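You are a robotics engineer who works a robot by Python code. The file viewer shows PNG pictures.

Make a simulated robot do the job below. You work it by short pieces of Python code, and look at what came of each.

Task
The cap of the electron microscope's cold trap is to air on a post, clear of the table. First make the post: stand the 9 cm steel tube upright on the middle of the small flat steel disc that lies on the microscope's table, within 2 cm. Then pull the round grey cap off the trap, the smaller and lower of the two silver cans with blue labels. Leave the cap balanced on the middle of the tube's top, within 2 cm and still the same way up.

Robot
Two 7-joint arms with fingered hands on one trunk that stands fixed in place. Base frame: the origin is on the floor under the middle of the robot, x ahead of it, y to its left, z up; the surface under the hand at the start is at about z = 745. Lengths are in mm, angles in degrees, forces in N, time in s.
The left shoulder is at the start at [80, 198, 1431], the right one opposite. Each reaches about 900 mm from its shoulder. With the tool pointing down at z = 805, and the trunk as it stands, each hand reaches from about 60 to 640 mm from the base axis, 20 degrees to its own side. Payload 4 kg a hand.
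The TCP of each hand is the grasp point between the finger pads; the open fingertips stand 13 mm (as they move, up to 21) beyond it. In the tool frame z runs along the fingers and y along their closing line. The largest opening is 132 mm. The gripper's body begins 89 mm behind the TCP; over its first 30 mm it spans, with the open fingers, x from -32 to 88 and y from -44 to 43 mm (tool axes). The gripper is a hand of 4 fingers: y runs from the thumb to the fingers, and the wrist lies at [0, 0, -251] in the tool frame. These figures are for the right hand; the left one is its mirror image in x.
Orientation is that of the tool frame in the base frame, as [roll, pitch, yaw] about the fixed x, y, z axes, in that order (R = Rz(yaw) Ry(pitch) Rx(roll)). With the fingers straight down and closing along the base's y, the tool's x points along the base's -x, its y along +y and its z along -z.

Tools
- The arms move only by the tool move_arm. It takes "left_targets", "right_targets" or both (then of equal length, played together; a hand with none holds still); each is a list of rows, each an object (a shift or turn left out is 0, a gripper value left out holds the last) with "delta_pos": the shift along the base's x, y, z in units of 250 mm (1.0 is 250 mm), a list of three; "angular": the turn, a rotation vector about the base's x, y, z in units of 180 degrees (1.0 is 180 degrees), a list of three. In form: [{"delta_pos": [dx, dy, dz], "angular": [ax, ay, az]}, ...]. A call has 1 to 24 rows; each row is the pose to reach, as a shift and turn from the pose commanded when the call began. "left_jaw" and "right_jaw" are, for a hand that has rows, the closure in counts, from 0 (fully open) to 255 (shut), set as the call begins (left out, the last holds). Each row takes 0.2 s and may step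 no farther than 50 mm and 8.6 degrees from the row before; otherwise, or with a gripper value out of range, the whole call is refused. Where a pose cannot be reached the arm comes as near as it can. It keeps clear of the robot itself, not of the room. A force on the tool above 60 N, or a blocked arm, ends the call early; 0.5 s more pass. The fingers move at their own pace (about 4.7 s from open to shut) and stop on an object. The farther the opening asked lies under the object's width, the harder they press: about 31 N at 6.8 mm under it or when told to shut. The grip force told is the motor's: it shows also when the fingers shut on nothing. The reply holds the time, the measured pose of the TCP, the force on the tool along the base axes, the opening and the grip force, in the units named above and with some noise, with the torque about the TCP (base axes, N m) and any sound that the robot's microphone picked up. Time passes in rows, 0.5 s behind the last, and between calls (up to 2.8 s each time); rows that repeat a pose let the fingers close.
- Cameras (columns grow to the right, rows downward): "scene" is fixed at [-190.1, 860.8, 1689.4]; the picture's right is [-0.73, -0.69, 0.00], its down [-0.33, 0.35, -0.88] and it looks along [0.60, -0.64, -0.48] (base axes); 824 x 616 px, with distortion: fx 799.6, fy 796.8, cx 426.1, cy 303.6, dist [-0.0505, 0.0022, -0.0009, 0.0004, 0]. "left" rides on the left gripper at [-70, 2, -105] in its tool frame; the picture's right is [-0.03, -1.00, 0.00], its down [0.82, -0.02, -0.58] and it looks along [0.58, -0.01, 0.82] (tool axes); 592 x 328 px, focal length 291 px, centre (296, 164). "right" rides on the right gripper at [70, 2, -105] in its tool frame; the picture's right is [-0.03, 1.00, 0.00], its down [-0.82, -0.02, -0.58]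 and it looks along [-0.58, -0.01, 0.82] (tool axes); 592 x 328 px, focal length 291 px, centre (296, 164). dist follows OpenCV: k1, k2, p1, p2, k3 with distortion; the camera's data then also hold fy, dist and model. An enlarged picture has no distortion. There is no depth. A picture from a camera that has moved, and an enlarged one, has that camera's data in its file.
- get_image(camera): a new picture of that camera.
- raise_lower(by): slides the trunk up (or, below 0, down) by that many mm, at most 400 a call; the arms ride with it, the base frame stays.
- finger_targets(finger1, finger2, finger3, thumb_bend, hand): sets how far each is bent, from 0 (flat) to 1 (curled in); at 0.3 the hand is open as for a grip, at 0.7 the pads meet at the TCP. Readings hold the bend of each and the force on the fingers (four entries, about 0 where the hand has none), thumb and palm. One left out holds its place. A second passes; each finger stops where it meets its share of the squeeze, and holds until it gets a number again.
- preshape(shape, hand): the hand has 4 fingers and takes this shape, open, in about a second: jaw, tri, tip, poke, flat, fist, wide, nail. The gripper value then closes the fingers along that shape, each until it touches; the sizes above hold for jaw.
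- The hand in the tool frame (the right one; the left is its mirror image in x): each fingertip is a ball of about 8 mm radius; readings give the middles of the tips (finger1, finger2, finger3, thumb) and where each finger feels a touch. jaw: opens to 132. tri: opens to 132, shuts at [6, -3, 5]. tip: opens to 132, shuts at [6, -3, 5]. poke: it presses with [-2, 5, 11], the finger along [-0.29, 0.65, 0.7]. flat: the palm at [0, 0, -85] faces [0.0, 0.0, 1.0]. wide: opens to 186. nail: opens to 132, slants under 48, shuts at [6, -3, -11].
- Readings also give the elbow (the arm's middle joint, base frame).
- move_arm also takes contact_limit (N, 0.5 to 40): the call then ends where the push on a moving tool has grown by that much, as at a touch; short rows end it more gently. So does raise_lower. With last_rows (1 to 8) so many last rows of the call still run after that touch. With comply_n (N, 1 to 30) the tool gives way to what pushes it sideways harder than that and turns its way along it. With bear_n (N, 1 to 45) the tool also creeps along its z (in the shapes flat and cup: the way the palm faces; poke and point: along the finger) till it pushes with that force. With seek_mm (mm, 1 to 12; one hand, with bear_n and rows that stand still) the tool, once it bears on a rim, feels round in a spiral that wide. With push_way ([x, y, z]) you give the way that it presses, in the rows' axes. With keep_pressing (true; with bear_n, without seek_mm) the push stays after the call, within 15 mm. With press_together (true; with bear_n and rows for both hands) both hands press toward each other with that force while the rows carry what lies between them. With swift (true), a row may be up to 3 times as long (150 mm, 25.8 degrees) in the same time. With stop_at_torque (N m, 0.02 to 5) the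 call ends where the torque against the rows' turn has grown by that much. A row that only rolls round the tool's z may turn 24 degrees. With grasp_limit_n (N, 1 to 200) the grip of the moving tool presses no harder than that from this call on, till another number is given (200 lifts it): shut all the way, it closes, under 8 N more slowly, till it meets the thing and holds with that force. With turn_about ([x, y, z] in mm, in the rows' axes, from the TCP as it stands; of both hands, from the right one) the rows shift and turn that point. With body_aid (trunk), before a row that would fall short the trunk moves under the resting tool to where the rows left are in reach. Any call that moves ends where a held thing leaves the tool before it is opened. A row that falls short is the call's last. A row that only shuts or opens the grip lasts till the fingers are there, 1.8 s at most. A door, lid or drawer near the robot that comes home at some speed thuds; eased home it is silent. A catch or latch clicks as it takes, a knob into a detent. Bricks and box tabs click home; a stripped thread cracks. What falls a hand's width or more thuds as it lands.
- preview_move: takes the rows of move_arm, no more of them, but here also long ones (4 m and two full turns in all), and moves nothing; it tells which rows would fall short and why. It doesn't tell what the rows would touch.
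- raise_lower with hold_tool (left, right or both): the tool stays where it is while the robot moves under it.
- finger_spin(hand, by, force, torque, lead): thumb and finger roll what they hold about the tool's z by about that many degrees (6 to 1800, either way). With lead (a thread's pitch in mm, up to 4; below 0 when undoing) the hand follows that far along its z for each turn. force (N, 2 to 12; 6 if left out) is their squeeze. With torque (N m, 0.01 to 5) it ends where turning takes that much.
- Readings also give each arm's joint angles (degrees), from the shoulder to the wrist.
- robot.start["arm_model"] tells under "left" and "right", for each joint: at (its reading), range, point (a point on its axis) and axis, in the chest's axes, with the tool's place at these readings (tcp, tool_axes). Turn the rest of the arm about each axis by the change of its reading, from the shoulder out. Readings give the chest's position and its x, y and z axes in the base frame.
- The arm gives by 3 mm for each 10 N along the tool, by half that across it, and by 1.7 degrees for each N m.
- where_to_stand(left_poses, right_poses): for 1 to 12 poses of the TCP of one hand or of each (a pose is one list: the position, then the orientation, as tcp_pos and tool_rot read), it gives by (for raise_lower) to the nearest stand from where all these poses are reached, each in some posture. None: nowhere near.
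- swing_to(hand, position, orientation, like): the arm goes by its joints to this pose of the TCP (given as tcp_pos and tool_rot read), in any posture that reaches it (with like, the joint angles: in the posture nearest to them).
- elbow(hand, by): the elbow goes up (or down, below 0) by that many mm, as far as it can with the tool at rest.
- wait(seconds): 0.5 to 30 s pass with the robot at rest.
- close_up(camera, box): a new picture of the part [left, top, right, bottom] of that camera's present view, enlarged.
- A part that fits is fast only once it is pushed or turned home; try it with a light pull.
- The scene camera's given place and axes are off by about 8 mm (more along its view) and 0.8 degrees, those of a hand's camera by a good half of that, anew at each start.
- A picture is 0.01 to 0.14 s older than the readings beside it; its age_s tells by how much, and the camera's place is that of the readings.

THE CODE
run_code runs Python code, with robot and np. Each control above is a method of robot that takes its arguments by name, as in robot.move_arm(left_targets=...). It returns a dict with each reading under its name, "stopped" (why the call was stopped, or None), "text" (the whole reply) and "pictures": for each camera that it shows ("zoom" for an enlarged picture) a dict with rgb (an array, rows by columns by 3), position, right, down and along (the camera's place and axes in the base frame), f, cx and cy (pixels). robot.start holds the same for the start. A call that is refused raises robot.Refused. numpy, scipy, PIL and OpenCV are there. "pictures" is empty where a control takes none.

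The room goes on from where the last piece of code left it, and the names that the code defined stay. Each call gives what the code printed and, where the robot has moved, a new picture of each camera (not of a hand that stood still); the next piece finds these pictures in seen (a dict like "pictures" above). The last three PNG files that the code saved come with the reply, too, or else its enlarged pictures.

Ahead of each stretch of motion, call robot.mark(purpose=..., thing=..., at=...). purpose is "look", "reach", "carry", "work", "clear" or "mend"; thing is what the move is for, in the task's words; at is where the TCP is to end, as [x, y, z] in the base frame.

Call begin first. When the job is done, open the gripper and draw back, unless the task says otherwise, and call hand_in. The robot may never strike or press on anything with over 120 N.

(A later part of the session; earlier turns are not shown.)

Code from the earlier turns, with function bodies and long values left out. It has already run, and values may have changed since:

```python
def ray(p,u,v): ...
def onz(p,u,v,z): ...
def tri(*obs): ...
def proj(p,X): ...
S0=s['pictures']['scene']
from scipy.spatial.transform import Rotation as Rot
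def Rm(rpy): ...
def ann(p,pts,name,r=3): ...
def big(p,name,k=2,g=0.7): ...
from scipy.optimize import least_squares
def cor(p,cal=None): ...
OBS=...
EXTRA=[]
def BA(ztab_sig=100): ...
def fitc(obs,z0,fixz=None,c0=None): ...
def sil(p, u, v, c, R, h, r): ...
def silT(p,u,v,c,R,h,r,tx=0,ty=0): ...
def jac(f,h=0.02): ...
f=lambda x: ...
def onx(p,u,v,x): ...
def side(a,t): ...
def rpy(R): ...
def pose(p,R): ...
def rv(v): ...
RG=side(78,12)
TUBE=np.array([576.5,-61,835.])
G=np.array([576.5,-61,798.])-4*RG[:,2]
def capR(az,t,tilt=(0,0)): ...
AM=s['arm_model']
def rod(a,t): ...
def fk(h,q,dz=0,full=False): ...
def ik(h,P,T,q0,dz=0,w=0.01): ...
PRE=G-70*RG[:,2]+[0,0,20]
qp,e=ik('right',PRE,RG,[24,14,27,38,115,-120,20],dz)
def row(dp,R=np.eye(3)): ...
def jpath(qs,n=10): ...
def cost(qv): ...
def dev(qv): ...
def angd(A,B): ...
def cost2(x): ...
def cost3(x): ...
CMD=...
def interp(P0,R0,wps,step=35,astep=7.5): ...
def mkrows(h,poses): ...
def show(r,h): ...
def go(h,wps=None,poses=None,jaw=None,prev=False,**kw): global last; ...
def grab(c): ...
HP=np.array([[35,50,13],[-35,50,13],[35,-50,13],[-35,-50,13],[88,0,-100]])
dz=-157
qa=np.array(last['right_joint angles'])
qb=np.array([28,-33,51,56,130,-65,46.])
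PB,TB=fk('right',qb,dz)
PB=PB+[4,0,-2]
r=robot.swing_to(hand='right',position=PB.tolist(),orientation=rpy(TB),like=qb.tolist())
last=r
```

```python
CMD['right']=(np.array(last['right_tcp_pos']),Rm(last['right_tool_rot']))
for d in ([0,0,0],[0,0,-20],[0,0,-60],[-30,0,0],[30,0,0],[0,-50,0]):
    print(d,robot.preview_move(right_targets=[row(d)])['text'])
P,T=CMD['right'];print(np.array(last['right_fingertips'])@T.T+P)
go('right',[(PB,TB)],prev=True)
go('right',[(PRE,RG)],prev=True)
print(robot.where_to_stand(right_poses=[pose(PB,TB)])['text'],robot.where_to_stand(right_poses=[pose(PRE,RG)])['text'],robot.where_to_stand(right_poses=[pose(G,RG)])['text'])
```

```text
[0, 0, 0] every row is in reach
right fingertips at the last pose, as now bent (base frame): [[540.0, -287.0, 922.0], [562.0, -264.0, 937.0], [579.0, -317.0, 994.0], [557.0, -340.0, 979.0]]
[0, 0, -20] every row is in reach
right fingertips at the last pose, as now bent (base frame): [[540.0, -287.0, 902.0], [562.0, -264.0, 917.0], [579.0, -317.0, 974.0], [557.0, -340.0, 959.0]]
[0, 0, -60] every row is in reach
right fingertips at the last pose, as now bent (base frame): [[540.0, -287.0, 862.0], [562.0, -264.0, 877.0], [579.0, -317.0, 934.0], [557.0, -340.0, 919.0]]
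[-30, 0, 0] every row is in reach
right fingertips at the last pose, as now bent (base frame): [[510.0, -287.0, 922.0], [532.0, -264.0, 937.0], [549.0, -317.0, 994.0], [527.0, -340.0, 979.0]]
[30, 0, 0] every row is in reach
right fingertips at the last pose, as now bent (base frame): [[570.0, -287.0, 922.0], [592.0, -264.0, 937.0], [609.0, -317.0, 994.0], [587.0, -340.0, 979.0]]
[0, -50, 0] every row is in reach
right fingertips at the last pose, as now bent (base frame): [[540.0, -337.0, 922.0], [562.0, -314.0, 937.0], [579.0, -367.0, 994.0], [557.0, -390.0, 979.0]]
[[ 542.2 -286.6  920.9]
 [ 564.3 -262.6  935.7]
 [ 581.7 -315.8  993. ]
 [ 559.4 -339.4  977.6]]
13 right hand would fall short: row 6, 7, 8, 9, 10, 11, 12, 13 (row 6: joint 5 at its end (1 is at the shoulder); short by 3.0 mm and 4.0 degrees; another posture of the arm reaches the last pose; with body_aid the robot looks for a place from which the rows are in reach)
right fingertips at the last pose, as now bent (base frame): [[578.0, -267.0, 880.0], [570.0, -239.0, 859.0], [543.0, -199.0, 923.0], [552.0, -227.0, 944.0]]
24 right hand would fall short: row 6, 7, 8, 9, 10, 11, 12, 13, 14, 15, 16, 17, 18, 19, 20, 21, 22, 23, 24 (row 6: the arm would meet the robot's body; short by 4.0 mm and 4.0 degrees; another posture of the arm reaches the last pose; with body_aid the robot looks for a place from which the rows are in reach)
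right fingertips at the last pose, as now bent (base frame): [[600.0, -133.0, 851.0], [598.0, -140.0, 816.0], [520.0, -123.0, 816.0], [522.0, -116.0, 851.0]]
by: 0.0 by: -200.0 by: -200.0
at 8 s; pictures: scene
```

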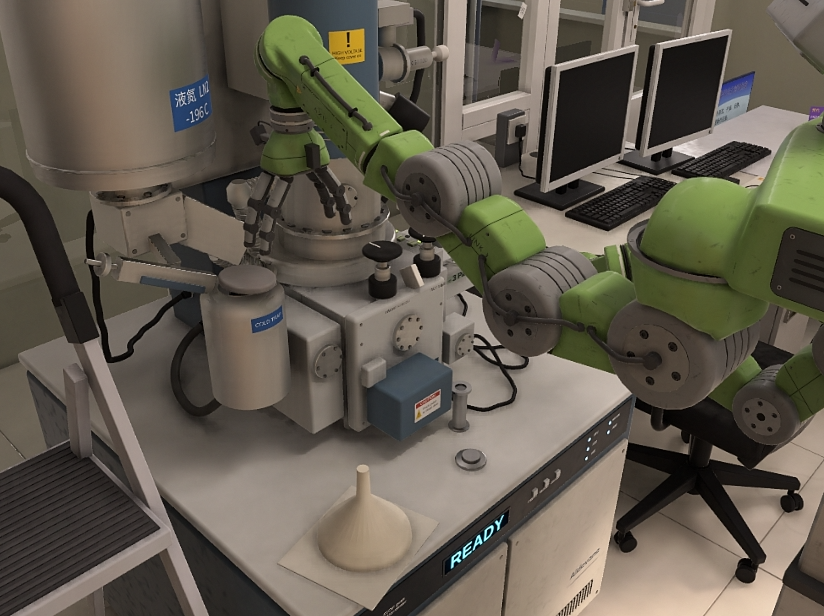

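```python
for qb in ([26,-12,15,80,130,-65,46],[30,-15,25,68,125,-75,46],[28,-5,5,82,125,-70,46],[22,-10,10,85,130,-55,46]):
  qb=np.array(qb,float);print(qb)
  for q in jpath([qa,qb],6):
    P,T,pts=fk('right',q,dz,True);print(P,pts[5],pts[2],pts[3],np.round(T[:,2],2).tolist(),np.round(T[:,0],2).tolist(),(HP@T.T+P)[:,0].max().round())
  print(angd(T,RG))
```

```text
[ 26. -12.  15.  80. 130. -65.  46.]
[ 553.1 -301.   961.9] [ 362.7 -212.9 1100.2] [  -7.1 -193.5 1129.4] [  79.8 -198.1  981.3] [0.76, -0.35, -0.55] [-0.62, -0.66, -0.43] 595.0
[ 583.3 -347.3  983.3] [ 373.4 -233.3 1061.3] [   1.4 -188.7 1124.9] [  81.1 -198.3  973.1] [0.84, -0.45, -0.31] [-0.54, -0.78, -0.31] 618.0
[ 604.3 -365.1 1004.2] [ 379.3 -254.6 1022.1] [  10.3 -185.1 1120.8] [  82.5 -198.7  965.6] [0.9, -0.44, -0.07] [-0.45, -0.89, -0.13] 632.0
[ 616.9 -355.3 1014.3] [ 380.5 -276.   983. ] [  19.6 -182.6 1117.2] [  83.9 -199.3  958.8] [0.94, -0.32, 0.12] [-0.33, -0.94, 0.07] 645.0
[ 618.9 -323.5 1006.5] [ 376.9 -296.7  944.5] [  29.  -181.4 1114.1] [  85.3 -200.1  952.9] [0.96, -0.11, 0.25] [-0.18, -0.94, 0.29] 648.0
[ 606.6 -277.8  978. ] [ 368.7 -316.   906.9] [  38.4 -181.5 1111.4] [  86.6 -201.1  947.8] [0.95, 0.15, 0.28] [-0.01, -0.87, 0.49] 635.0
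[ 575.8 -227.3  931.2] [ 356.1 -333.2  870.5] [  47.6 -182.7 1109.3] [  87.9 -202.3  943.4] [0.87, 0.42, 0.24] [0.17, -0.73, 0.66] 616.0
72.85216906236936
[ 30. -15.  25.  68. 125. -75.  46.]
[ 553.1 -301.   961.9] [ 362.7 -212.9 1100.2] [  -7.1 -193.5 1129.4] [  79.8 -198.1  981.3] [0.76, -0.35, -0.55] [-0.62, -0.66, -0.43] 595.0
[ 585.  -355.2  985.2] [ 375.9 -237.1 1059.3] [   0.2 -187.6 1125.6] [  82.9 -198.5  975.4] [0.83, -0.47, -0.3] [-0.55, -0.79, -0.28] 620.0
[ 607.2 -375.3 1005.6] [ 382.9 -262.6 1017.6] [   8.  -182.9 1122.1] [  86.  -199.5  969.9] [0.89, -0.45, -0.05] [-0.45, -0.89, -0.07] 635.0
[ 620.9 -363.3 1010. ] [ 383.5 -288.2  975.7] [  16.2 -179.4 1118.9] [  89.1 -201.   964.8] [0.94, -0.3, 0.14] [-0.32, -0.93, 0.17] 648.0
[ 622.4 -327.2  990.3] [ 377.9 -312.8  934. ] [  24.6 -177.1 1116. ] [  92.1 -203.   960.2] [0.97, -0.06, 0.22] [-0.15, -0.9, 0.4] 649.0
[ 605.1 -277.5  946. ] [ 366.3 -335.1  893.1] [  33.  -176.1 1113.5] [  94.9 -205.6  956. ] [0.95, 0.23, 0.21] [0.06, -0.8, 0.6] 635.0
[ 563.  -225.2  883.6] [ 349.4 -354.1  853.5] [  41.3 -176.3 1111.3] [  97.4 -208.6  952.2] [0.85, 0.51, 0.12] [0.27, -0.62, 0.74] 606.0
66.07378900031648
[ 28.  -5.   5.  82. 125. -70.  46.]
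[ 553.1 -301.   961.9] [ 362.7 -212.9 1100.2] [  -7.1 -193.5 1129.4] [  79.8 -198.1  981.3] [0.76, -0.35, -0.55] [-0.62, -0.66, -0.43] 595.0
[ 584.5 -352.5  983.7] [ 375.1 -235.3 1058.2] [   4.5 -188.6 1123.3] [  82.8 -198.5  970.8] [0.83, -0.47, -0.3] [-0.54, -0.79, -0.29] 619.0
[ 606.7 -371.7 1004.5] [ 382.4 -258.9 1016.4] [  16.6 -185.5 1118.1] [  86.  -199.4  961.6] [0.89, -0.45, -0.05] [-0.45, -0.89, -0.09] 634.0
[ 620.8 -360.3 1011.7] [ 384.5 -282.8  975.2] [  29.1 -184.2 1113.8] [  89.2 -200.8  953.7] [0.94, -0.31, 0.15] [-0.33, -0.93, 0.14] 649.0
[ 624.2 -325.4  997.1] [ 381.4 -306.1  935.2] [  41.7 -184.7 1110.3] [  92.3 -202.8  947.2] [0.97, -0.08, 0.25] [-0.17, -0.91, 0.38] 652.0
[ 611.5 -277.2  958.5] [ 373.2 -328.   896.7] [  54.1 -187.  1107.8] [  95.2 -205.2  942. ] [0.95, 0.2, 0.25] [0.02, -0.81, 0.59] 640.0
[ 576.7 -226.4  900.5] [ 360.3 -347.6  860.1] [  66.1 -191.1 1106.2] [  97.9 -208.1  938.3] [0.86, 0.48, 0.16] [0.22, -0.64, 0.74] 619.0
67.18492743615364
[ 22. -10.  10.  85. 130. -55.  46.]
[ 553.1 -301.   961.9] [ 362.7 -212.9 1100.2] [  -7.1 -193.5 1129.4] [  79.8 -198.1  981.3] [0.76, -0.35, -0.55] [-0.62, -0.66, -0.43] 595.0
[ 582.1 -341.7  979.3] [ 372.8 -229.8 1061.8] [   2.2 -189.7 1124.5] [  80.7 -198.2  971.9] [0.83, -0.45, -0.33] [-0.54, -0.78, -0.32] 618.0
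[ 603.4 -357.2  997.2] [ 378.9 -247.3 1023.5] [  11.8 -187.  1120. ] [  81.6 -198.4  963.5] [0.89, -0.44, -0.11] [-0.45, -0.88, -0.16] 632.0
[ 617.4 -348.1 1006.9] [ 381.2 -265.   985.6] [  21.7 -185.3 1116.2] [  82.6 -198.8  956.1] [0.94, -0.33, 0.08] [-0.33, -0.94, 0.02] 645.0
[ 622.2 -318.6 1002.3] [ 379.4 -282.3  948.5] [  31.8 -184.8 1112.9] [  83.5 -199.3  949.7] [0.97, -0.14, 0.21] [-0.19, -0.96, 0.22] 650.0
[ 614.6 -275.1  980.2] [ 373.7 -298.6  912.4] [  41.9 -185.4 1110.2] [  84.5 -199.9  944.4] [0.96, 0.09, 0.27] [-0.03, -0.91, 0.42] 642.0
[ 590.9 -225.4  941.6] [ 364.3 -313.3  877.7] [  52.  -187.1 1108.1] [  85.4 -200.6  940.2] [0.9, 0.35, 0.25] [0.15, -0.8, 0.58] 628.0
79.07277512007681
at 8 s; pictures: none, as the robot has not moved
```

```python
for qb in ([28,-5,5,82,125,-70,46],[22,-4,0,87,130,-58,46],[16,0,-10,94,130,-45,46]):
    qb=np.array(qb,float);PB,TB=fk('right',qb,dz);PB=PB+[2,0,-2]
    F=[fk('right',q,dz) for q in jpath([qa,qb],8)];xm=max((HP@T.T+P)[:,0].max() for P,T in F);print(PB,xm)
    if xm>665: continue
    try:
        r=robot.swing_to(hand='right',position=PB.tolist(),orientation=rpy(TB),like=qb.tolist());last=r;print(r['text'])
        CMD['right']=(PB,TB)
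        go('right',[(PRE,RG),(G,RG)],prev=True)
        break
    except robot.Refused as e: print('refused',e)
```

```text
[ 578.7 -226.4  898.5] 652.9354849795321
refused it found no way there; nothing moved
[ 593.4 -217.1  920.1] 653.6563699270635
refused it found no way there; nothing moved
[ 608.3 -205.3  917.8] 653.7920206992259
refused it found no way there; nothing moved
at 8 s; pictures: scene
```

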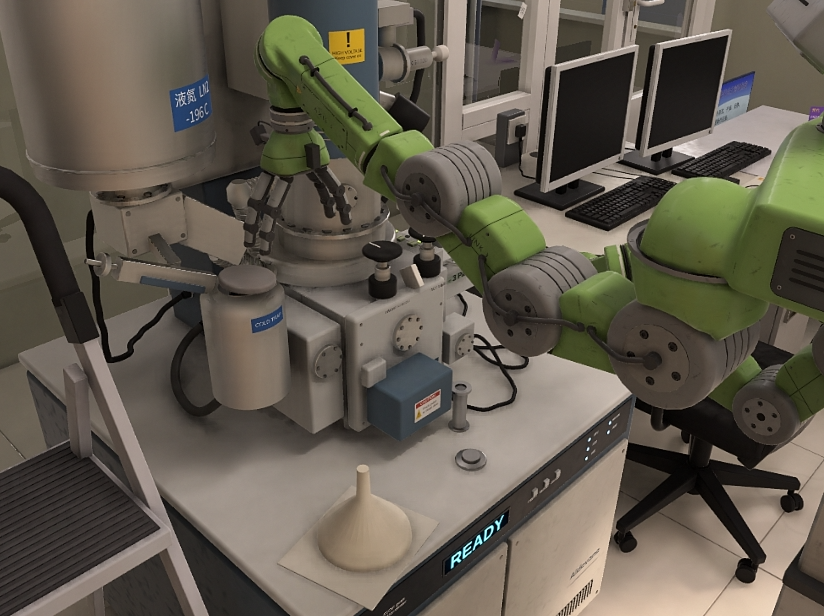

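```python
r=robot.elbow(hand='right',by=-35);last=r;show(r,'right')
qa=np.array(r['right_joint angles'])
for qb in ([28,-5,5,82,125,-70,46],):
  qb=np.array(qb,float);print(qb)
  for q in jpath([qa,qb],6):
    P,T,pts=fk('right',q,dz,True);print(P,pts[5],pts[2],pts[3],np.round(T[:,2],2).tolist(),(HP@T.T+P)[:,0].max().round())
print(r['chest position'])
```

```text
stopped None clock 9.0
  right_tcp_pos [558.0, -299.3, 959.9]
  right_tool_rot [-127.7, 25.2, -133.2]
  right_force [-0.4, 0.1, 0.6]
  right_wrist_torque [0.0, 0.02, -0.02]
  right_finger_gap 64.0
  right_grip_force 0.1
  right_shape jaw
  right_bend [0.51, 0.51, 0.51, 0.51]
  right_finger forces [0.0, 0.1, 0.0, 0.1, 0.1, 0.0]
  right_fingertips [[18.0, 39.8, 5.2], [-17.8, 40.3, 5.2], [-17.9, -39.8, 5.4], [18.0, -39.6, 5.4]]
  right_joint angles [3.0, -30.9, 49.2, 101.2, 138.1, 78.2, 29.5]
  right_elbow [80.0, -199.1, 982.6]
[ 28.  -5.   5.  82. 125. -70.  46.]
[ 553.1 -301.   961.9] [ 362.7 -212.9 1100.2] [  -7.1 -193.5 1129.4] [  79.8 -198.1  981.3] [0.76, -0.35, -0.55] 595.0
[ 584.5 -352.5  983.7] [ 375.1 -235.3 1058.2] [   4.5 -188.6 1123.3] [  82.8 -198.5  970.8] [0.83, -0.47, -0.3] 619.0
[ 606.7 -371.7 1004.5] [ 382.4 -258.9 1016.4] [  16.6 -185.5 1118.1] [  86.  -199.4  961.6] [0.89, -0.45, -0.05] 634.0
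[ 620.8 -360.3 1011.7] [ 384.5 -282.8  975.2] [  29.1 -184.2 1113.8] [  89.2 -200.8  953.7] [0.94, -0.31, 0.15] 649.0
[ 624.2 -325.4  997.1] [ 381.4 -306.1  935.2] [  41.7 -184.7 1110.3] [  92.3 -202.8  947.2] [0.97, -0.08, 0.25] 652.0
[ 611.5 -277.2  958.5] [ 373.2 -328.   896.7] [  54.1 -187.  1107.8] [  95.2 -205.2  942. ] [0.95, 0.2, 0.25] 640.0
[ 576.7 -226.4  900.5] [ 360.3 -347.6  860.1] [  66.1 -191.1 1106.2] [  97.9 -208.1  938.3] [0.86, 0.48, 0.16] 619.0
[3.6, -0.3, 1273.1]
at 9 s; pictures: scene
```

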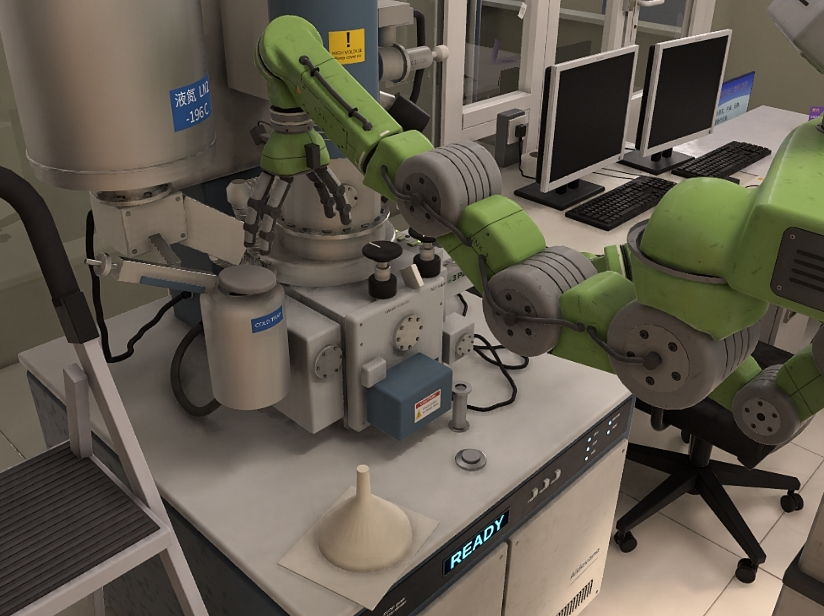

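```python
print(last['text'][-700:])
for d in ([0,0,0],[0,0,-20],[-20,0,0]):
    print(d,robot.preview_move(left_targets=[row(d)])['text'])
for d in ([-60,0,0],[-100,0,0],[0,-120,0],[0,0,-120],[-30,-60,0]):
    print(d,robot.preview_move(right_targets=[row(np.array(d)*t) for t in np.linspace(0,1,7)[1:]])['text'].split('\n')[0])
```

```text
, 162.7, -163.0]
left_elbow: [389.6, 195.8, 1341.8]
right_tcp_pos: [558.0, -299.3, 959.9]
right_tool_rot: [-127.7, 25.2, -133.2]
right_force: [-0.4, 0.1, 0.6]
right_wrist_torque: [0.0, 0.02, -0.02]
right_finger_gap: 64.0
right_grip_force: 0.1
right_shape: jaw
right_bend: [0.51, 0.51, 0.51, 0.51]
right_finger forces: [0.0, 0.1, 0.0, 0.1, 0.1, 0.0]
right_fingertips: [[18.0, 39.8, 5.2], [-17.8, 40.3, 5.2], [-17.9, -39.8, 5.4], [18.0, -39.6, 5.4]]
right_joint angles: [3.0, -30.9, 49.2, 101.2, 138.1, 78.2, 29.5]
right_elbow: [80.0, -199.1, 982.6]
trunk travel left (down, up): [-683.0, 157.0]
chest position: [3.6, -0.3, 1273.1]
chest axes: [[1.0, 0.0, -0.0027], [0.0, 1.0, 0.0], [0.0027, 0.0, 1.0]]
[0, 0, 0] every row is in reach
left fingertips at the last pose, as now bent (base frame): [[697.0, 271.0, 1193.0], [661.0, 271.0, 1193.0], [661.0, 123.0, 1193.0], [697.0, 123.0, 1193.0]]
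[0, 0, -20] every row is in reach
left fingertips at the last pose, as now bent (base frame): [[697.0, 271.0, 1173.0], [661.0, 271.0, 1173.0], [661.0, 123.0, 1173.0], [697.0, 123.0, 1173.0]]
[-20, 0, 0] left hand would fall short: row 1 (row 1: joint 4, 6 at its end (1 is at the shoulder); short by 6.0 mm and 0.0 degrees; the last pose is in reach with the trunk moved by 50.0 mm; with body_aid the robot looks for a place from which the rows are in reach)
left fingertips at the last pose, as now bent (base frame): [[677.0, 271.0, 1193.0], [641.0, 271.0, 1193.0], [641.0, 123.0, 1193.0], [677.0, 123.0, 1193.0]]
[-60, 0, 0] every row is in reach
[-100, 0, 0] every row is in reach
[0, -120, 0] every row is in reach
[0, 0, -120] every row is in reach
[-30, -60, 0] every row is in reach
at 9 s; pictures: scene
```

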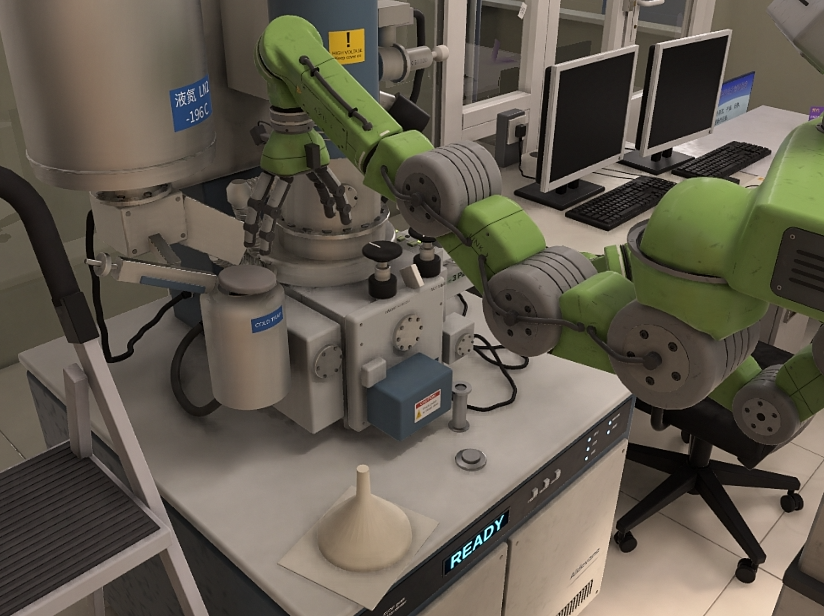

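```python
a=robot.get_image(camera='left');L1=a['pictures']['left'];L1['cam']='left';big(L1,'a.png',2.5,0.6)
a=robot.close_up(camera='scene',box=[480,250,824,616]);Zt=a['pictures']['zoom'];Zt['cam']='scene';big(Zt,'b.png',1.5,0.6)
P,T,pts=fk('right',qa,dz,True);print(proj(cor(L1),pts),proj(cor(S0),pts))
for z in (200,500,900,1100):print(z,proj(cor(S0),[[-96,142,z],[-96,-142,z]]))
```

```text
[[625.  694.2]
 [560.1 548.4]
 [480.5 431.3]
 [463.9 332.3]
 [489.2 316. ]
 [592.3 322.7]
 [610.8 274.1]] [[851.8 148. ]
 [831.2 222.1]
 [867.1 342.1]
 [778.7 403.9]
 [717.9 366.1]
 [628.5 267.6]
 [605.6 273.2]]
200 [[677.6 931.6]
 [754.5 802.1]]
500 [[717.5 836.5]
 [797.7 702.4]]
900 [[791.3 654.4]
 [872.8 522.9]]
1100 [[841.4 526.1]
 [920.5 404.6]]
at 9 s; pictures: a.png, b.png
```

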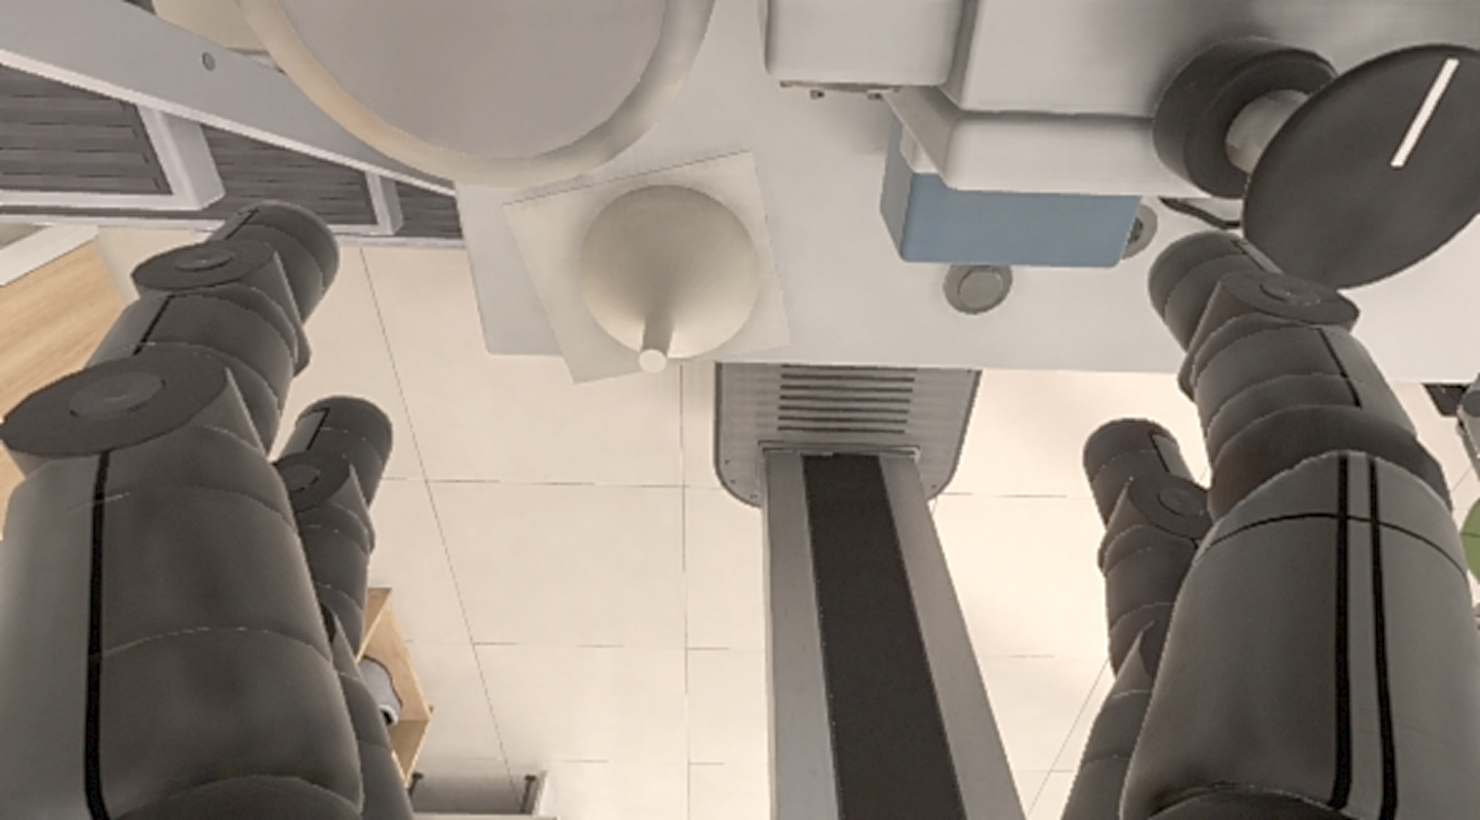

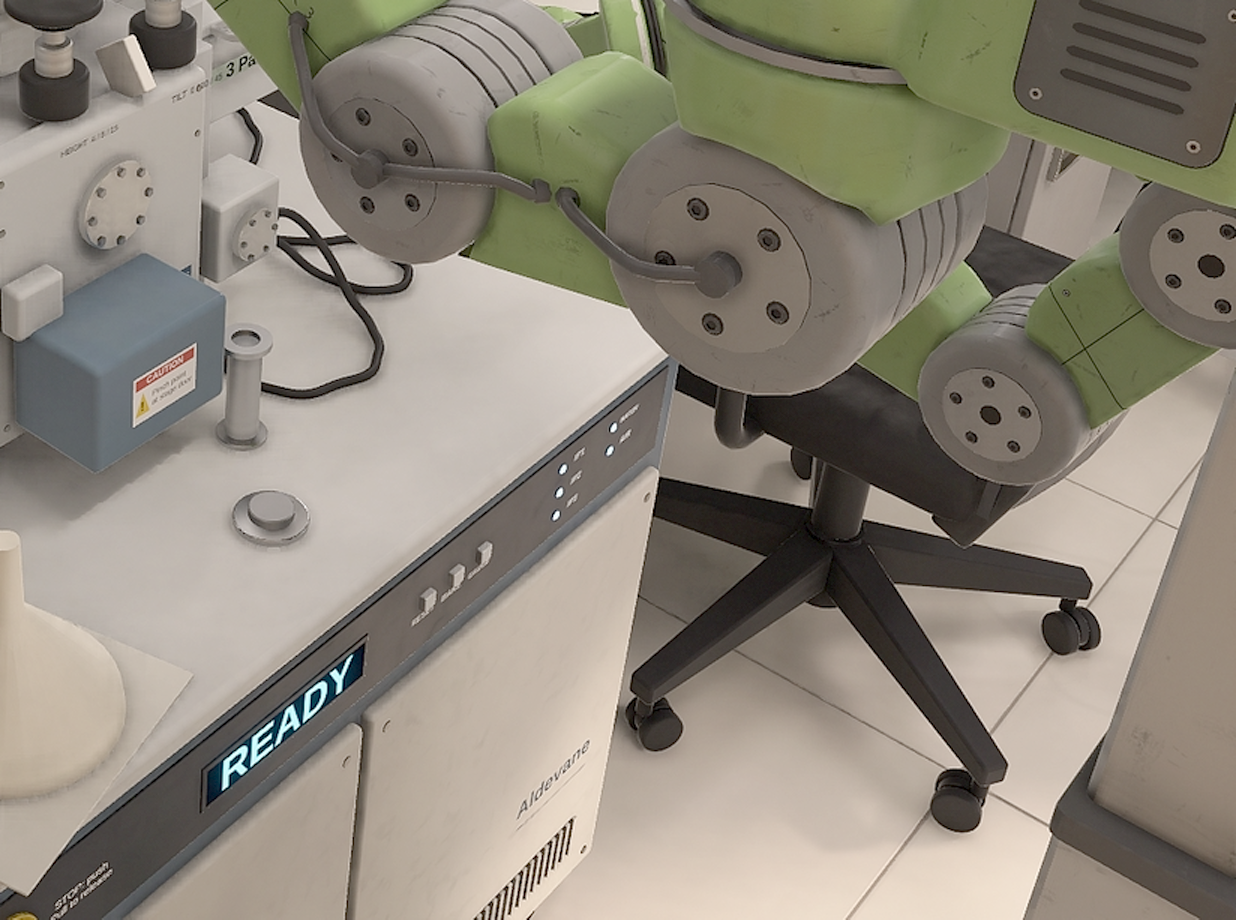

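```python
qb=np.array([6,-10,12,108,136,60,32.]);PB,TB=fk('right',qb,dz);PB=PB+[2,0,-2];print(PB,TB[:,2])
try:
    r=robot.swing_to(hand='right',position=PB.tolist(),orientation=rpy(TB),like=qb.tolist());last=r;show(r,'right');CMD['right']=(PB,TB)
except robot.Refused as e: print('refused',e)
```

```text
[ 587.3 -343.7  901. ] [ 0.8 -0.4 -0.4]
stopped None clock 11.2
  right_tcp_pos [587.2, -342.7, 900.4]
  right_tool_rot [-117.2, 17.0, -128.5]
  right_force [1.0, 0.4, -0.1]
  right_wrist_torque [-0.03, -0.01, 0.01]
  right_finger_gap 64.2
  right_grip_force 0.1
  right_shape jaw
  right_bend [0.51, 0.51, 0.51, 0.51]
  right_finger forces [0.0, 0.0, 0.0, 0.1, 0.1, 0.0]
  right_fingertips [[18.0, 39.8, 5.2], [-17.8, 40.3, 5.2], [-17.9, -39.8, 5.4], [18.0, -39.6, 5.4]]
  right_joint angles [6.0, -24.0, 37.7, 91.7, 135.6, 55.1, 36.6]
  right_elbow [86.4, -198.5, 965.9]
at 11 s; pictures: scene, right
```

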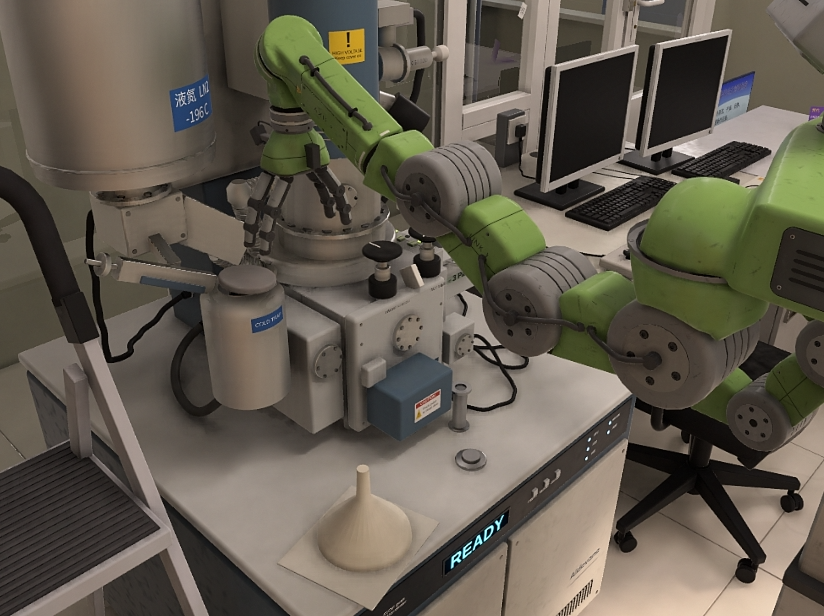

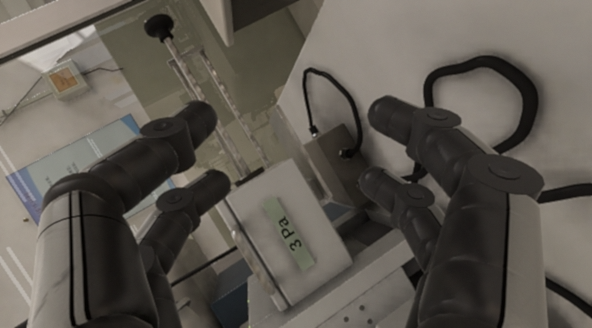

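```python
R3=grab('right');qa=np.array(last['right_joint angles'])
def ikj(h,P,T,q0,j4):
    lo,hi=np.array(AM[h]['range']).T
    def f(q):
        p,t=fk(h,q,dz);return np.concatenate([p-P,3*np.degrees(Rot.from_matrix(t@T.T).as_rotvec()),[0.2*(q[3]-j4)]])
    o=least_squares(f,np.clip(q0,lo+.1,hi-.1),bounds=(lo,hi),max_nfev=60);return o.x,np.linalg.norm(o.fun[:6])
C=[]
for qb in ([22,-18,35,66,130,-45,42],[26,-14,35,58,127,-65,42],[28,-8,35,50,125,-85,40]):
    P,T=fk('right',np.array(qb,float),dz);C.append((P,T,qb));print('goal',P,T[:,2],angd(T,RG))
    for j4 in (10,55,90):
        q,e=ikj('right',P,T,np.array(qb,float),j4)
        F=[fk('right',x,dz) for x in jpath([qa,q],6)]
        print(q,round(e,1),[f[0].round().tolist() for f in F[1:-1]])
```

```text
goal [ 625.8 -269.8  940.9] [1.  0.2 0.2] 87.80717505676171
[ 22.  -30.1  83.9  10.  150.  -58.8  23.8] 0.0 [[619.0, -352.0, 909.0], [645.0, -350.0, 916.0], [660.0, -339.0, 921.0], [662.0, -321.0, 927.0], [651.0, -297.0, 934.0]]
[ 22.  -23.2  47.8  55.  134.2 -47.   37.9] 0.0 [[608.0, -357.0, 922.0], [626.0, -359.0, 939.0], [639.0, -349.0, 950.0], [643.0, -329.0, 954.0], [639.0, -302.0, 951.0]]
[ 22.   -1.5  -0.4  90.  123.2 -42.4  48.9] 0.0 [[605.0, -362.0, 926.0], [620.0, -365.0, 946.0], [631.0, -355.0, 961.0], [637.0, -333.0, 965.0], [635.0, -303.0, 959.0]]
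goal [ 613.  -241.2  913.2] [0.9 0.4 0.2] 71.17951294713005
[ 26.  -22.4  75.1  10.  138.8 -73.1  27.2] 0.0 [[623.0, -359.0, 916.0], [652.0, -358.0, 925.0], [668.0, -342.0, 929.0], [668.0, -315.0, 927.0], [650.0, -280.0, 921.0]]
[ 26.  -15.3  38.4  55.  127.7 -65.4  41.1] 0.0 [[613.0, -363.0, 929.0], [634.0, -362.0, 951.0], [647.0, -346.0, 961.0], [649.0, -316.0, 958.0], [639.0, -280.0, 942.0]]
[ 26.    8.5 -13.7  90.  122.4 -62.9  48.1] 0.0 [[610.0, -364.0, 930.0], [630.0, -365.0, 952.0], [642.0, -347.0, 965.0], [644.0, -317.0, 963.0], [635.0, -279.0, 945.0]]
goal [ 596.3 -207.4  894.3] [0.7 0.7 0.1] 51.65503069070811
[ 28.  -13.4  66.8  10.  130.5 -88.7  27.6] 0.0 [[630.0, -362.0, 926.0], [664.0, -356.0, 941.0], [682.0, -331.0, 945.0], [678.0, -293.0, 935.0], [650.0, -249.0, 917.0]]
[ 28.   -5.9  29.4  55.  124.4 -84.7  41.4] 0.0 [[621.0, -363.0, 939.0], [647.0, -357.0, 968.0], [660.0, -329.0, 979.0], [658.0, -289.0, 969.0], [638.0, -245.0, 940.0]]
[ 28.   20.1 -26.   88.6 122.6 -83.8  45.5] 0.0 [[619.0, -364.0, 936.0], [644.0, -357.0, 963.0], [657.0, -329.0, 975.0], [655.0, -288.0, 967.0], [636.0, -244.0, 938.0]]
at 11 s; pictures: none, as the robot has not moved
```

```python
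for PB,TB,qb in (C[1],C[2],C[0]):
    try:
        r=robot.swing_to(hand='right',position=PB.tolist(),orientation=rpy(TB),like=[float(v) for v in qb]);last=r;show(r,'right')
        CMD['right']=(PB,TB)
        go('right',[(PRE,RG),(G,RG)],prev=True)
        break
    except robot.Refused as e: print('refused',e)
```

```text
refused it found no way there; nothing moved
stopped None clock 14.5
  right_tcp_pos [596.5, -208.0, 893.1]
  right_tool_rot [-79.5, -58.7, -57.5]
  right_force [-1.2, -0.8, 0.0]
  right_wrist_torque [0.0, 0.02, 0.01]
  right_finger_gap 64.1
  right_grip_force 0.0
  right_shape jaw
  right_bend [0.51, 0.51, 0.51, 0.51]
  right_finger forces [0.0, 0.0, 0.0, 0.1, 0.0, 0.0]
  right_fingertips [[18.0, 39.8, 5.2], [-17.8, 40.3, 5.2], [-17.9, -39.8, 5.4], [18.0, -39.6, 5.4]]
  right_joint angles [28.3, -5.1, 25.6, 58.7, 124.3, -84.9, 42.0]
  right_elbow [151.3, -236.5, 962.9]
10 every row is in reach
right fingertips at the last pose, as now bent (base frame): [[617.0, -65.0, 815.0], [615.0, -72.0, 780.0], [537.0, -55.0, 780.0], [538.0, -48.0, 815.0]]
at 15 s; pictures: scene, right
```

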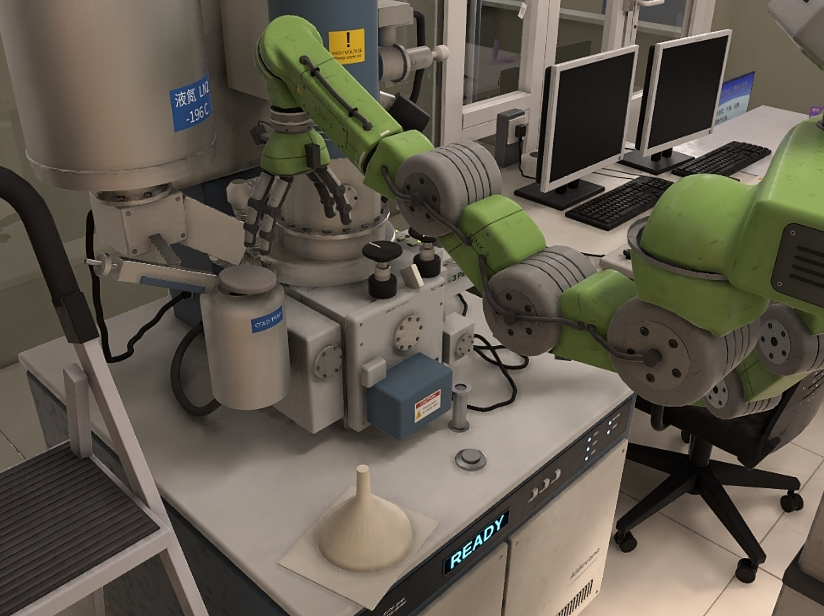

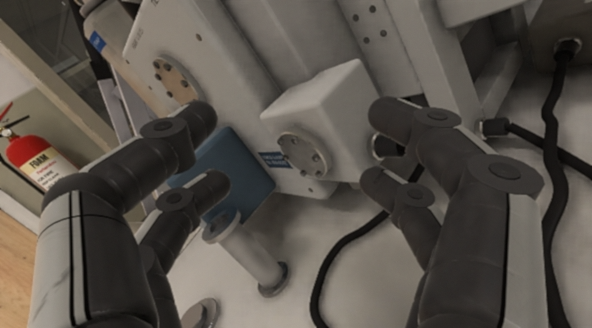

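```python
R4=grab('right');print(proj(cor(R4),[TUBE,[*TUBE[:2],750]]))
RG=side(78,9);G=np.array([576.5,-61,797.])-4*RG[:,2];PRE=G-65*RG[:,2]+[0,0,12]
go('right',[(PRE,RG),(G,RG)],prev=True)
r=go('right',[(PRE,RG,18)],jaw=140)
```

```text
[[220.5 221.4]
 [273.7 276.5]]
9 every row is in reach
right fingertips at the last pose, as now bent (base frame): [[616.0, -66.0, 815.0], [615.0, -71.0, 779.0], [537.0, -54.0, 779.0], [538.0, -49.0, 815.0]]
stopped None clock 16.5
  right_tcp_pos [563.4, -129.7, 818.1]
  right_tool_rot [179.7, -81.0, 78.4]
  right_force [0.1, -0.1, 0.5]
  right_wrist_torque [-0.02, 0.03, -0.01]
  right_finger_gap 59.3
  right_grip_force 0.1
  right_shape jaw
  right_bend [0.52, 0.52, 0.52, 0.52]
  right_finger forces [0.1, 0.1, 0.0, 0.0, 0.0, 0.0]
  right_fingertips [[17.9, 36.8, 4.8], [-17.8, 36.8, 5.1], [-17.9, -37.0, 4.1], [17.7, -37.9, 4.8]]
  right_joint angles [22.1, 23.4, 10.3, 35.7, 118.1, -118.6, 17.8]
  right_elbow [254.8, -269.0, 1004.7]
cmd [ 562.3 -127.7  819.8] ang err 0.0
at 16 s; pictures: scene, right
```

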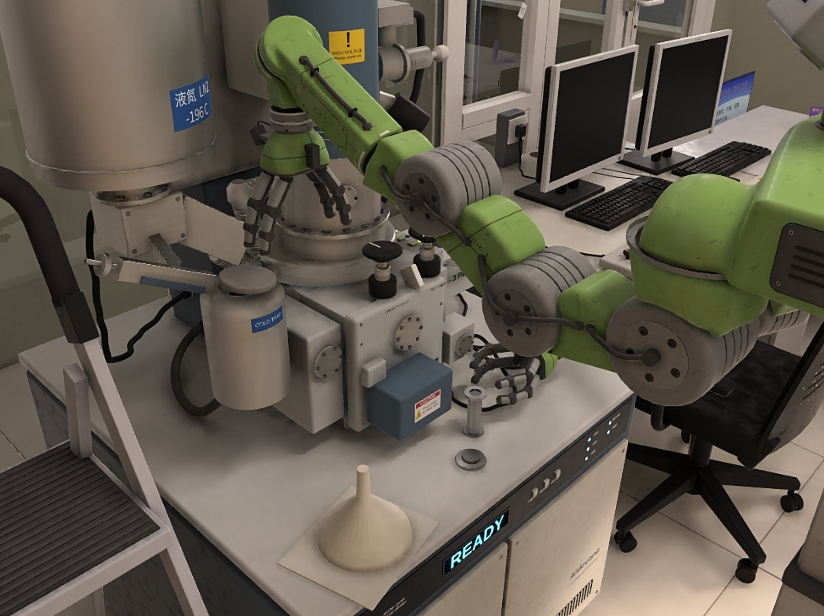

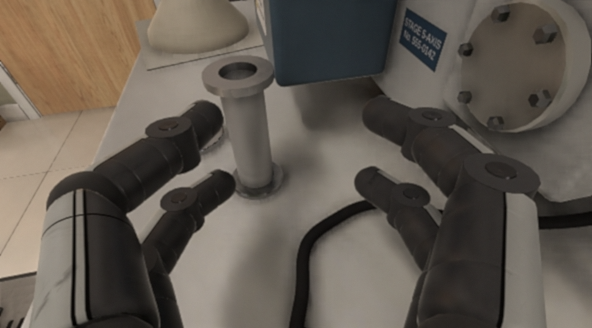

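```python
print(last['text'][-400:])
R5=grab('right')
def cu(cam,box):
    p=robot.close_up(camera=cam,box=[int(v) for v in box])['pictures']['zoom'];p['cam']=cam;return p
Z20=cu('scene',[435,375,500,480]);Z21=cu('right',[150,40,420,210])
big(Z20,'a.png',1.5);big(Z21,'b.png',2)
print(proj(cor(R5),[TUBE,[*TUBE[:2],750]]))
```

```text
36.8, 4.8], [-17.8, 36.8, 5.1], [-17.9, -37.0, 4.1], [17.7, -37.9, 4.8]]
right_joint angles: [22.1, 23.4, 10.3, 35.7, 118.1, -118.6, 17.8]
right_elbow: [254.8, -269.0, 1004.7]
right joints allow a turn about the tool's z of: [160.0, -190.0]
trunk travel left (down, up): [-686.0, 154.0]
chest position: [4.3, -0.6, 1276.3]
chest axes: [[1.0, 0.0, -0.0037], [0.0, 1.0, 0.0004], [0.0037, -0.0004, 1.0]]
[[293.1  53.6]
 [296.9 159.8]]
at 16 s; pictures: a.png, b.png
```

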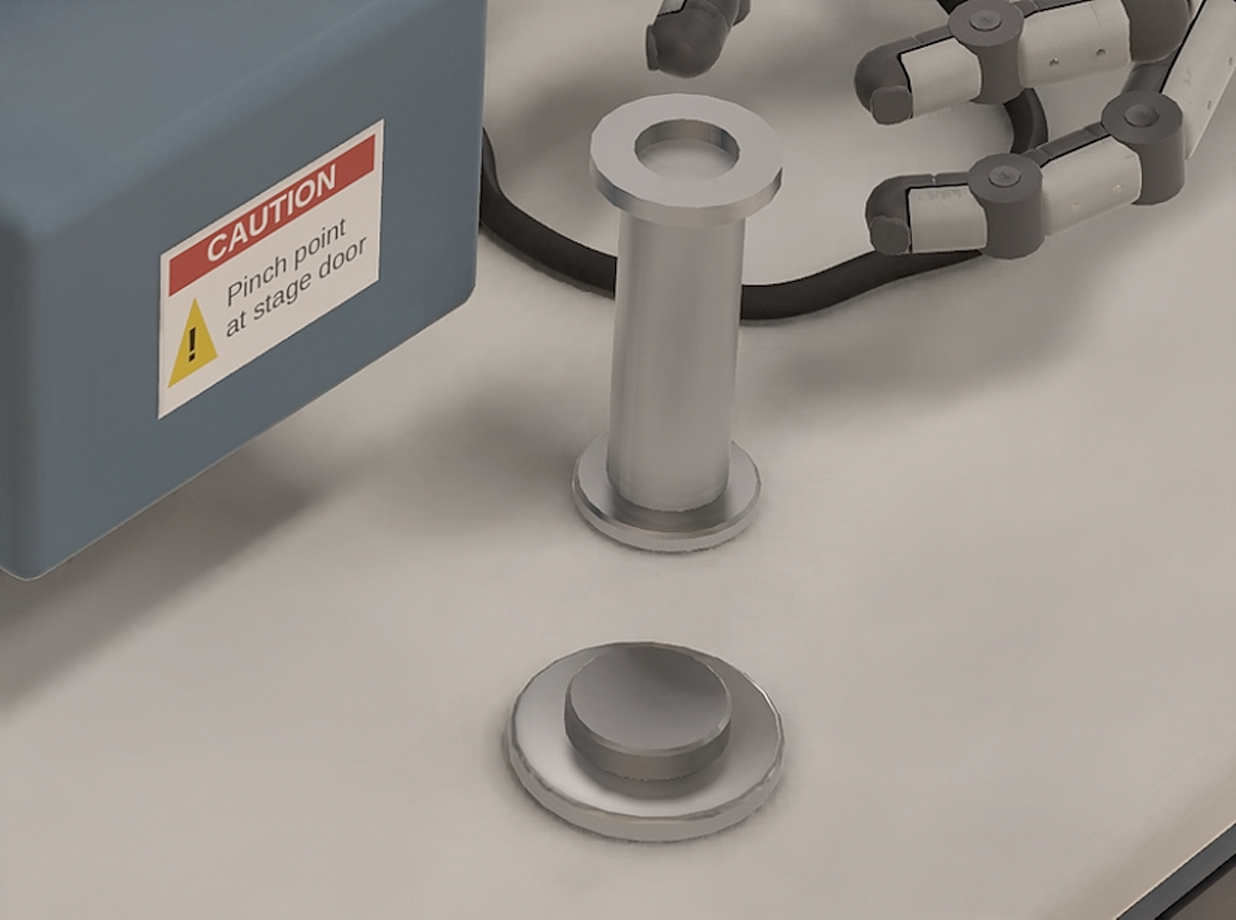

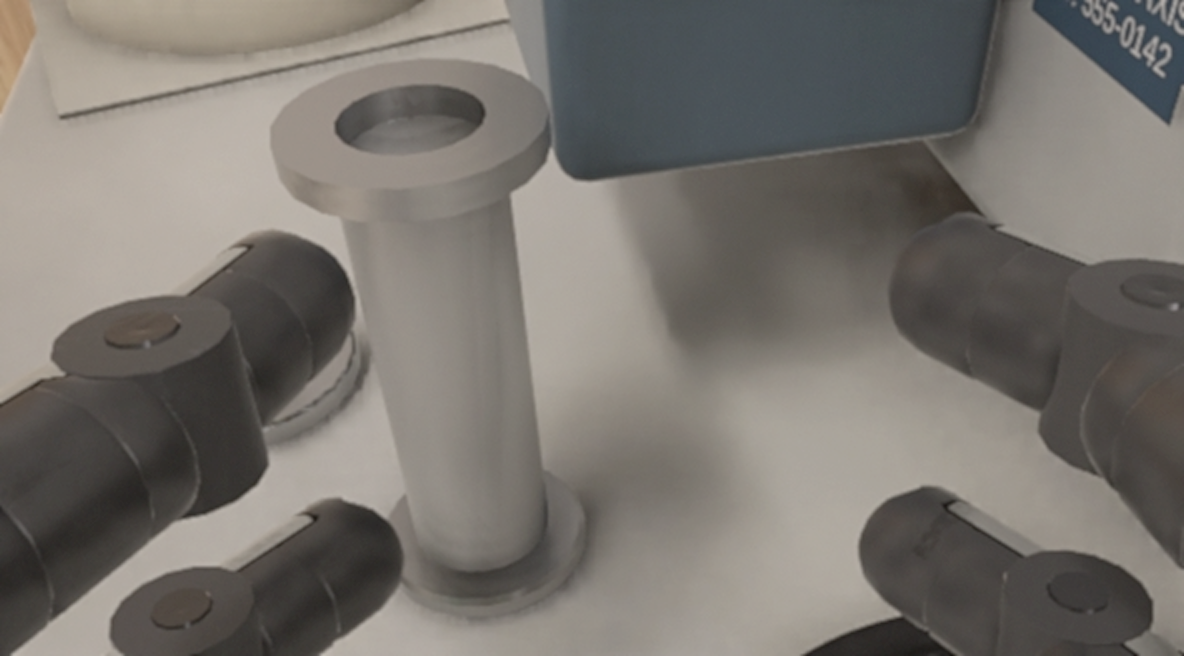

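```python
print(tri((cor(Z20),687/1.5,149/1.5),(cor(Z21),410/2,119/2)))
print(onz(cor(Z20),687/1.5,149/1.5,835),onz(cor(Z21),410/2,119/2,835))
OBS['t2']=[(Z20,687/1.5,149/1.5),(Z21,410/2,119/2)]
OBS['p3'].append((Z21,60/2,116/2))
OBS['ttop'].append((R4,221,224))
EXTRA.append(lambda cal,zt,pts:[(pts['t2'][2]-pts['ttop'][2])/0.2])
T=Rm(last['right_tool_rot']);tp=np.array(last['right_fingertips'])@T.T+last['right_tcp_pos'];print(tp,proj(cor(Z20),tp)*1.5)
CAL,ZT,PTS=BA(2)
```

```text
(array([545.4, -68.8, 833.8]), [2.1583496307632286, 2.1583496307632215])
[547.  -68.1 835. ] [543.6 -74.1 835. ]
[[ 601.  -129.9  835.1]
 [ 599.9 -135.1  799.8]
 [ 527.5 -120.9  799.7]
 [ 527.8 -114.5  834.8]] [[681.8 -73.1]
 [693.4  53.4]
 [911.  219. ]
 [901.1  94.9]]
cost 9.352081812262389 135 zt 744.9062743254212
scene [-1.1, 0.43, -0.94, -0.48, 3.65, 13.38]
left [0.26, -0.01, -0.45, 0.15, 1.03, 1.59]
right [-0.03, -0.26, 0.11, 0.65, -0.67, -5.31]
p1 [547.7 382.8 745.8] [0. 0.]
p2 [595.3 188.6 745.9] [0.1 0.1]
p3 [431.3 148.8 746.1] [0.2 0.6 0.5]
p4 [383.1 341.4 745.9] [0.5 0.5]
ftip [494.6 252.3 885.6] [0.1 0.1]
disc [494.3  -1.6 758.3] [0.1 0.1]
ttop [575.3 -62.  834.5] [0.6 0.5 0.6 0.1]
k1 [ 721.2   20.7 1100.8] [0.2 0.2]
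k2 [ 695.6   21.4 1101.7] [0.1 0.1 0.1]
k3 [ 687.8  -84.5 1101.5] [0.2 0.2]
s1 [ 654.5  104.9 1002.8] [0.1 0.1]
s2 [654.1 105.2 964.8] [0.1 0.1]
s3 [ 654.2  -90.8 1002.2] [0.2 0.2]
s4 [654.3 -90.4 964.4] [0. 0.]
b1 [679.6 165.8 961.6] [0. 0.]
b2 [679.8 140.4 961.3] [0. 0.]
b3 [644.5  -0.  973. ] [0. 0.]
b4 [644.5 -20.  964.7] [0.1 0.1]
bl [571.8  96.1 885.8] [0.4 0.4]
br [572.7 -32.1 888.5] [0.1 0.1]
blb [572.8  97.7 801.8] [0.8 0.8]
t2 [544.1 -67.5 834.5] [0.3 0.3]
at 16 s; pictures: none, as the robot has not moved
```

```python
TUBE=np.array([544.7,-68.3,835.]);G=np.array([*TUBE[:2],797.])-4*RG[:,2]
robot.mark(purpose='reach',thing='steel tube',at=G.round(0).tolist())
r=go('right',[(G-38*RG[:,2]+[3,0,2],RG,13),(G-24*RG[:,2],RG,15),(G,RG,9)])
R6=grab('right');print(proj(cor(R6),[TUBE,[*TUBE[:2],750]]))
Z22=cu('scene',[435,375,500,480])
```

```text
stopped None clock 18.2
  right_tcp_pos [544.0, -72.6, 795.7]
  right_tool_rot [-179.9, -81.0, 77.7]
  right_force [0.3, -0.2, 0.4]
  right_wrist_torque [0.03, -0.02, 0.0]
  right_finger_gap 59.3
  right_grip_force 0.0
  right_shape jaw
  right_bend [0.52, 0.52, 0.52, 0.52]
  right_finger forces [0.1, 0.1, 0.0, 0.1, 0.0, 0.1]
  right_fingertips [[17.9, 36.8, 4.8], [-17.8, 36.8, 5.1], [-17.9, -37.0, 4.1], [17.7, -37.9, 4.8]]
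  right_joint angles [16.0, 16.0, 11.5, 41.1, 115.8, -110.2, 13.8]
  right_elbow [229.4, -239.8, 982.6]
cmd [543.9 -72.2 797.6] ang err 0.2
[[239.   70.3]
 [257.7 175.2]]
at 18 s; pictures: scene, right, 083_zoom.png
```

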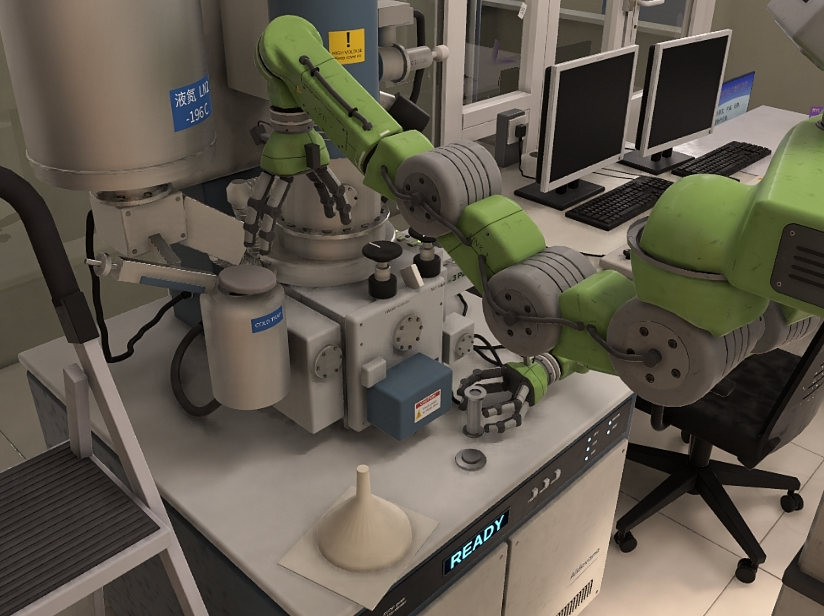

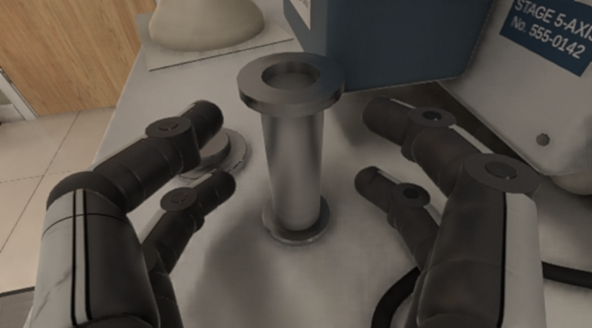

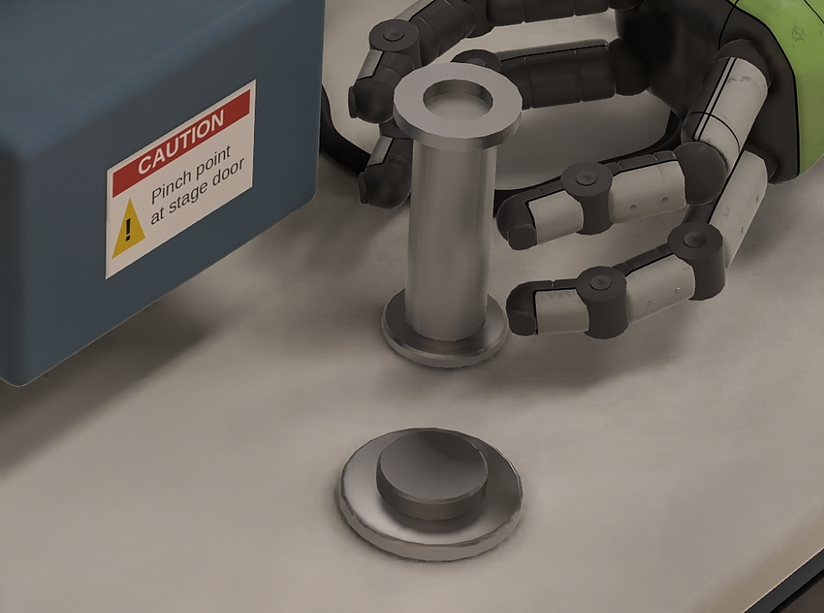

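```python
R6=grab('right')
Z23=cu('right',[170,40,420,250]);big(Z23,'b.png',2.5)
def tips(r,h): return np.array(r[h+'_fingertips'])@Rm(r[h+'_tool_rot']).T+r[h+'_tcp_pos']
tp=tips(last,'right');print(tp,proj(cor(Z22),tp),proj(cor(Z23),tp)*2.5)
print(proj(cor(Z23),[TUBE,[*TUBE[:2],750]])*2.5)
```

```text
[[581.6 -73.  812.6]
 [580.4 -78.2 777.3]
 [508.1 -63.6 777.4]
 [508.5 -57.3 812.4]] [[377.2  99.9]
 [386.  183.9]
 [530.6 303.2]
 [522.8 221.1]] [[1064.4  281.3]
 [1026.2  536.6]
 [ 451.2  552.2]
 [ 387.6  298.4]]
[[716.5 110.9]
 [743.3 657.5]]
at 18 s; pictures: b.png
```

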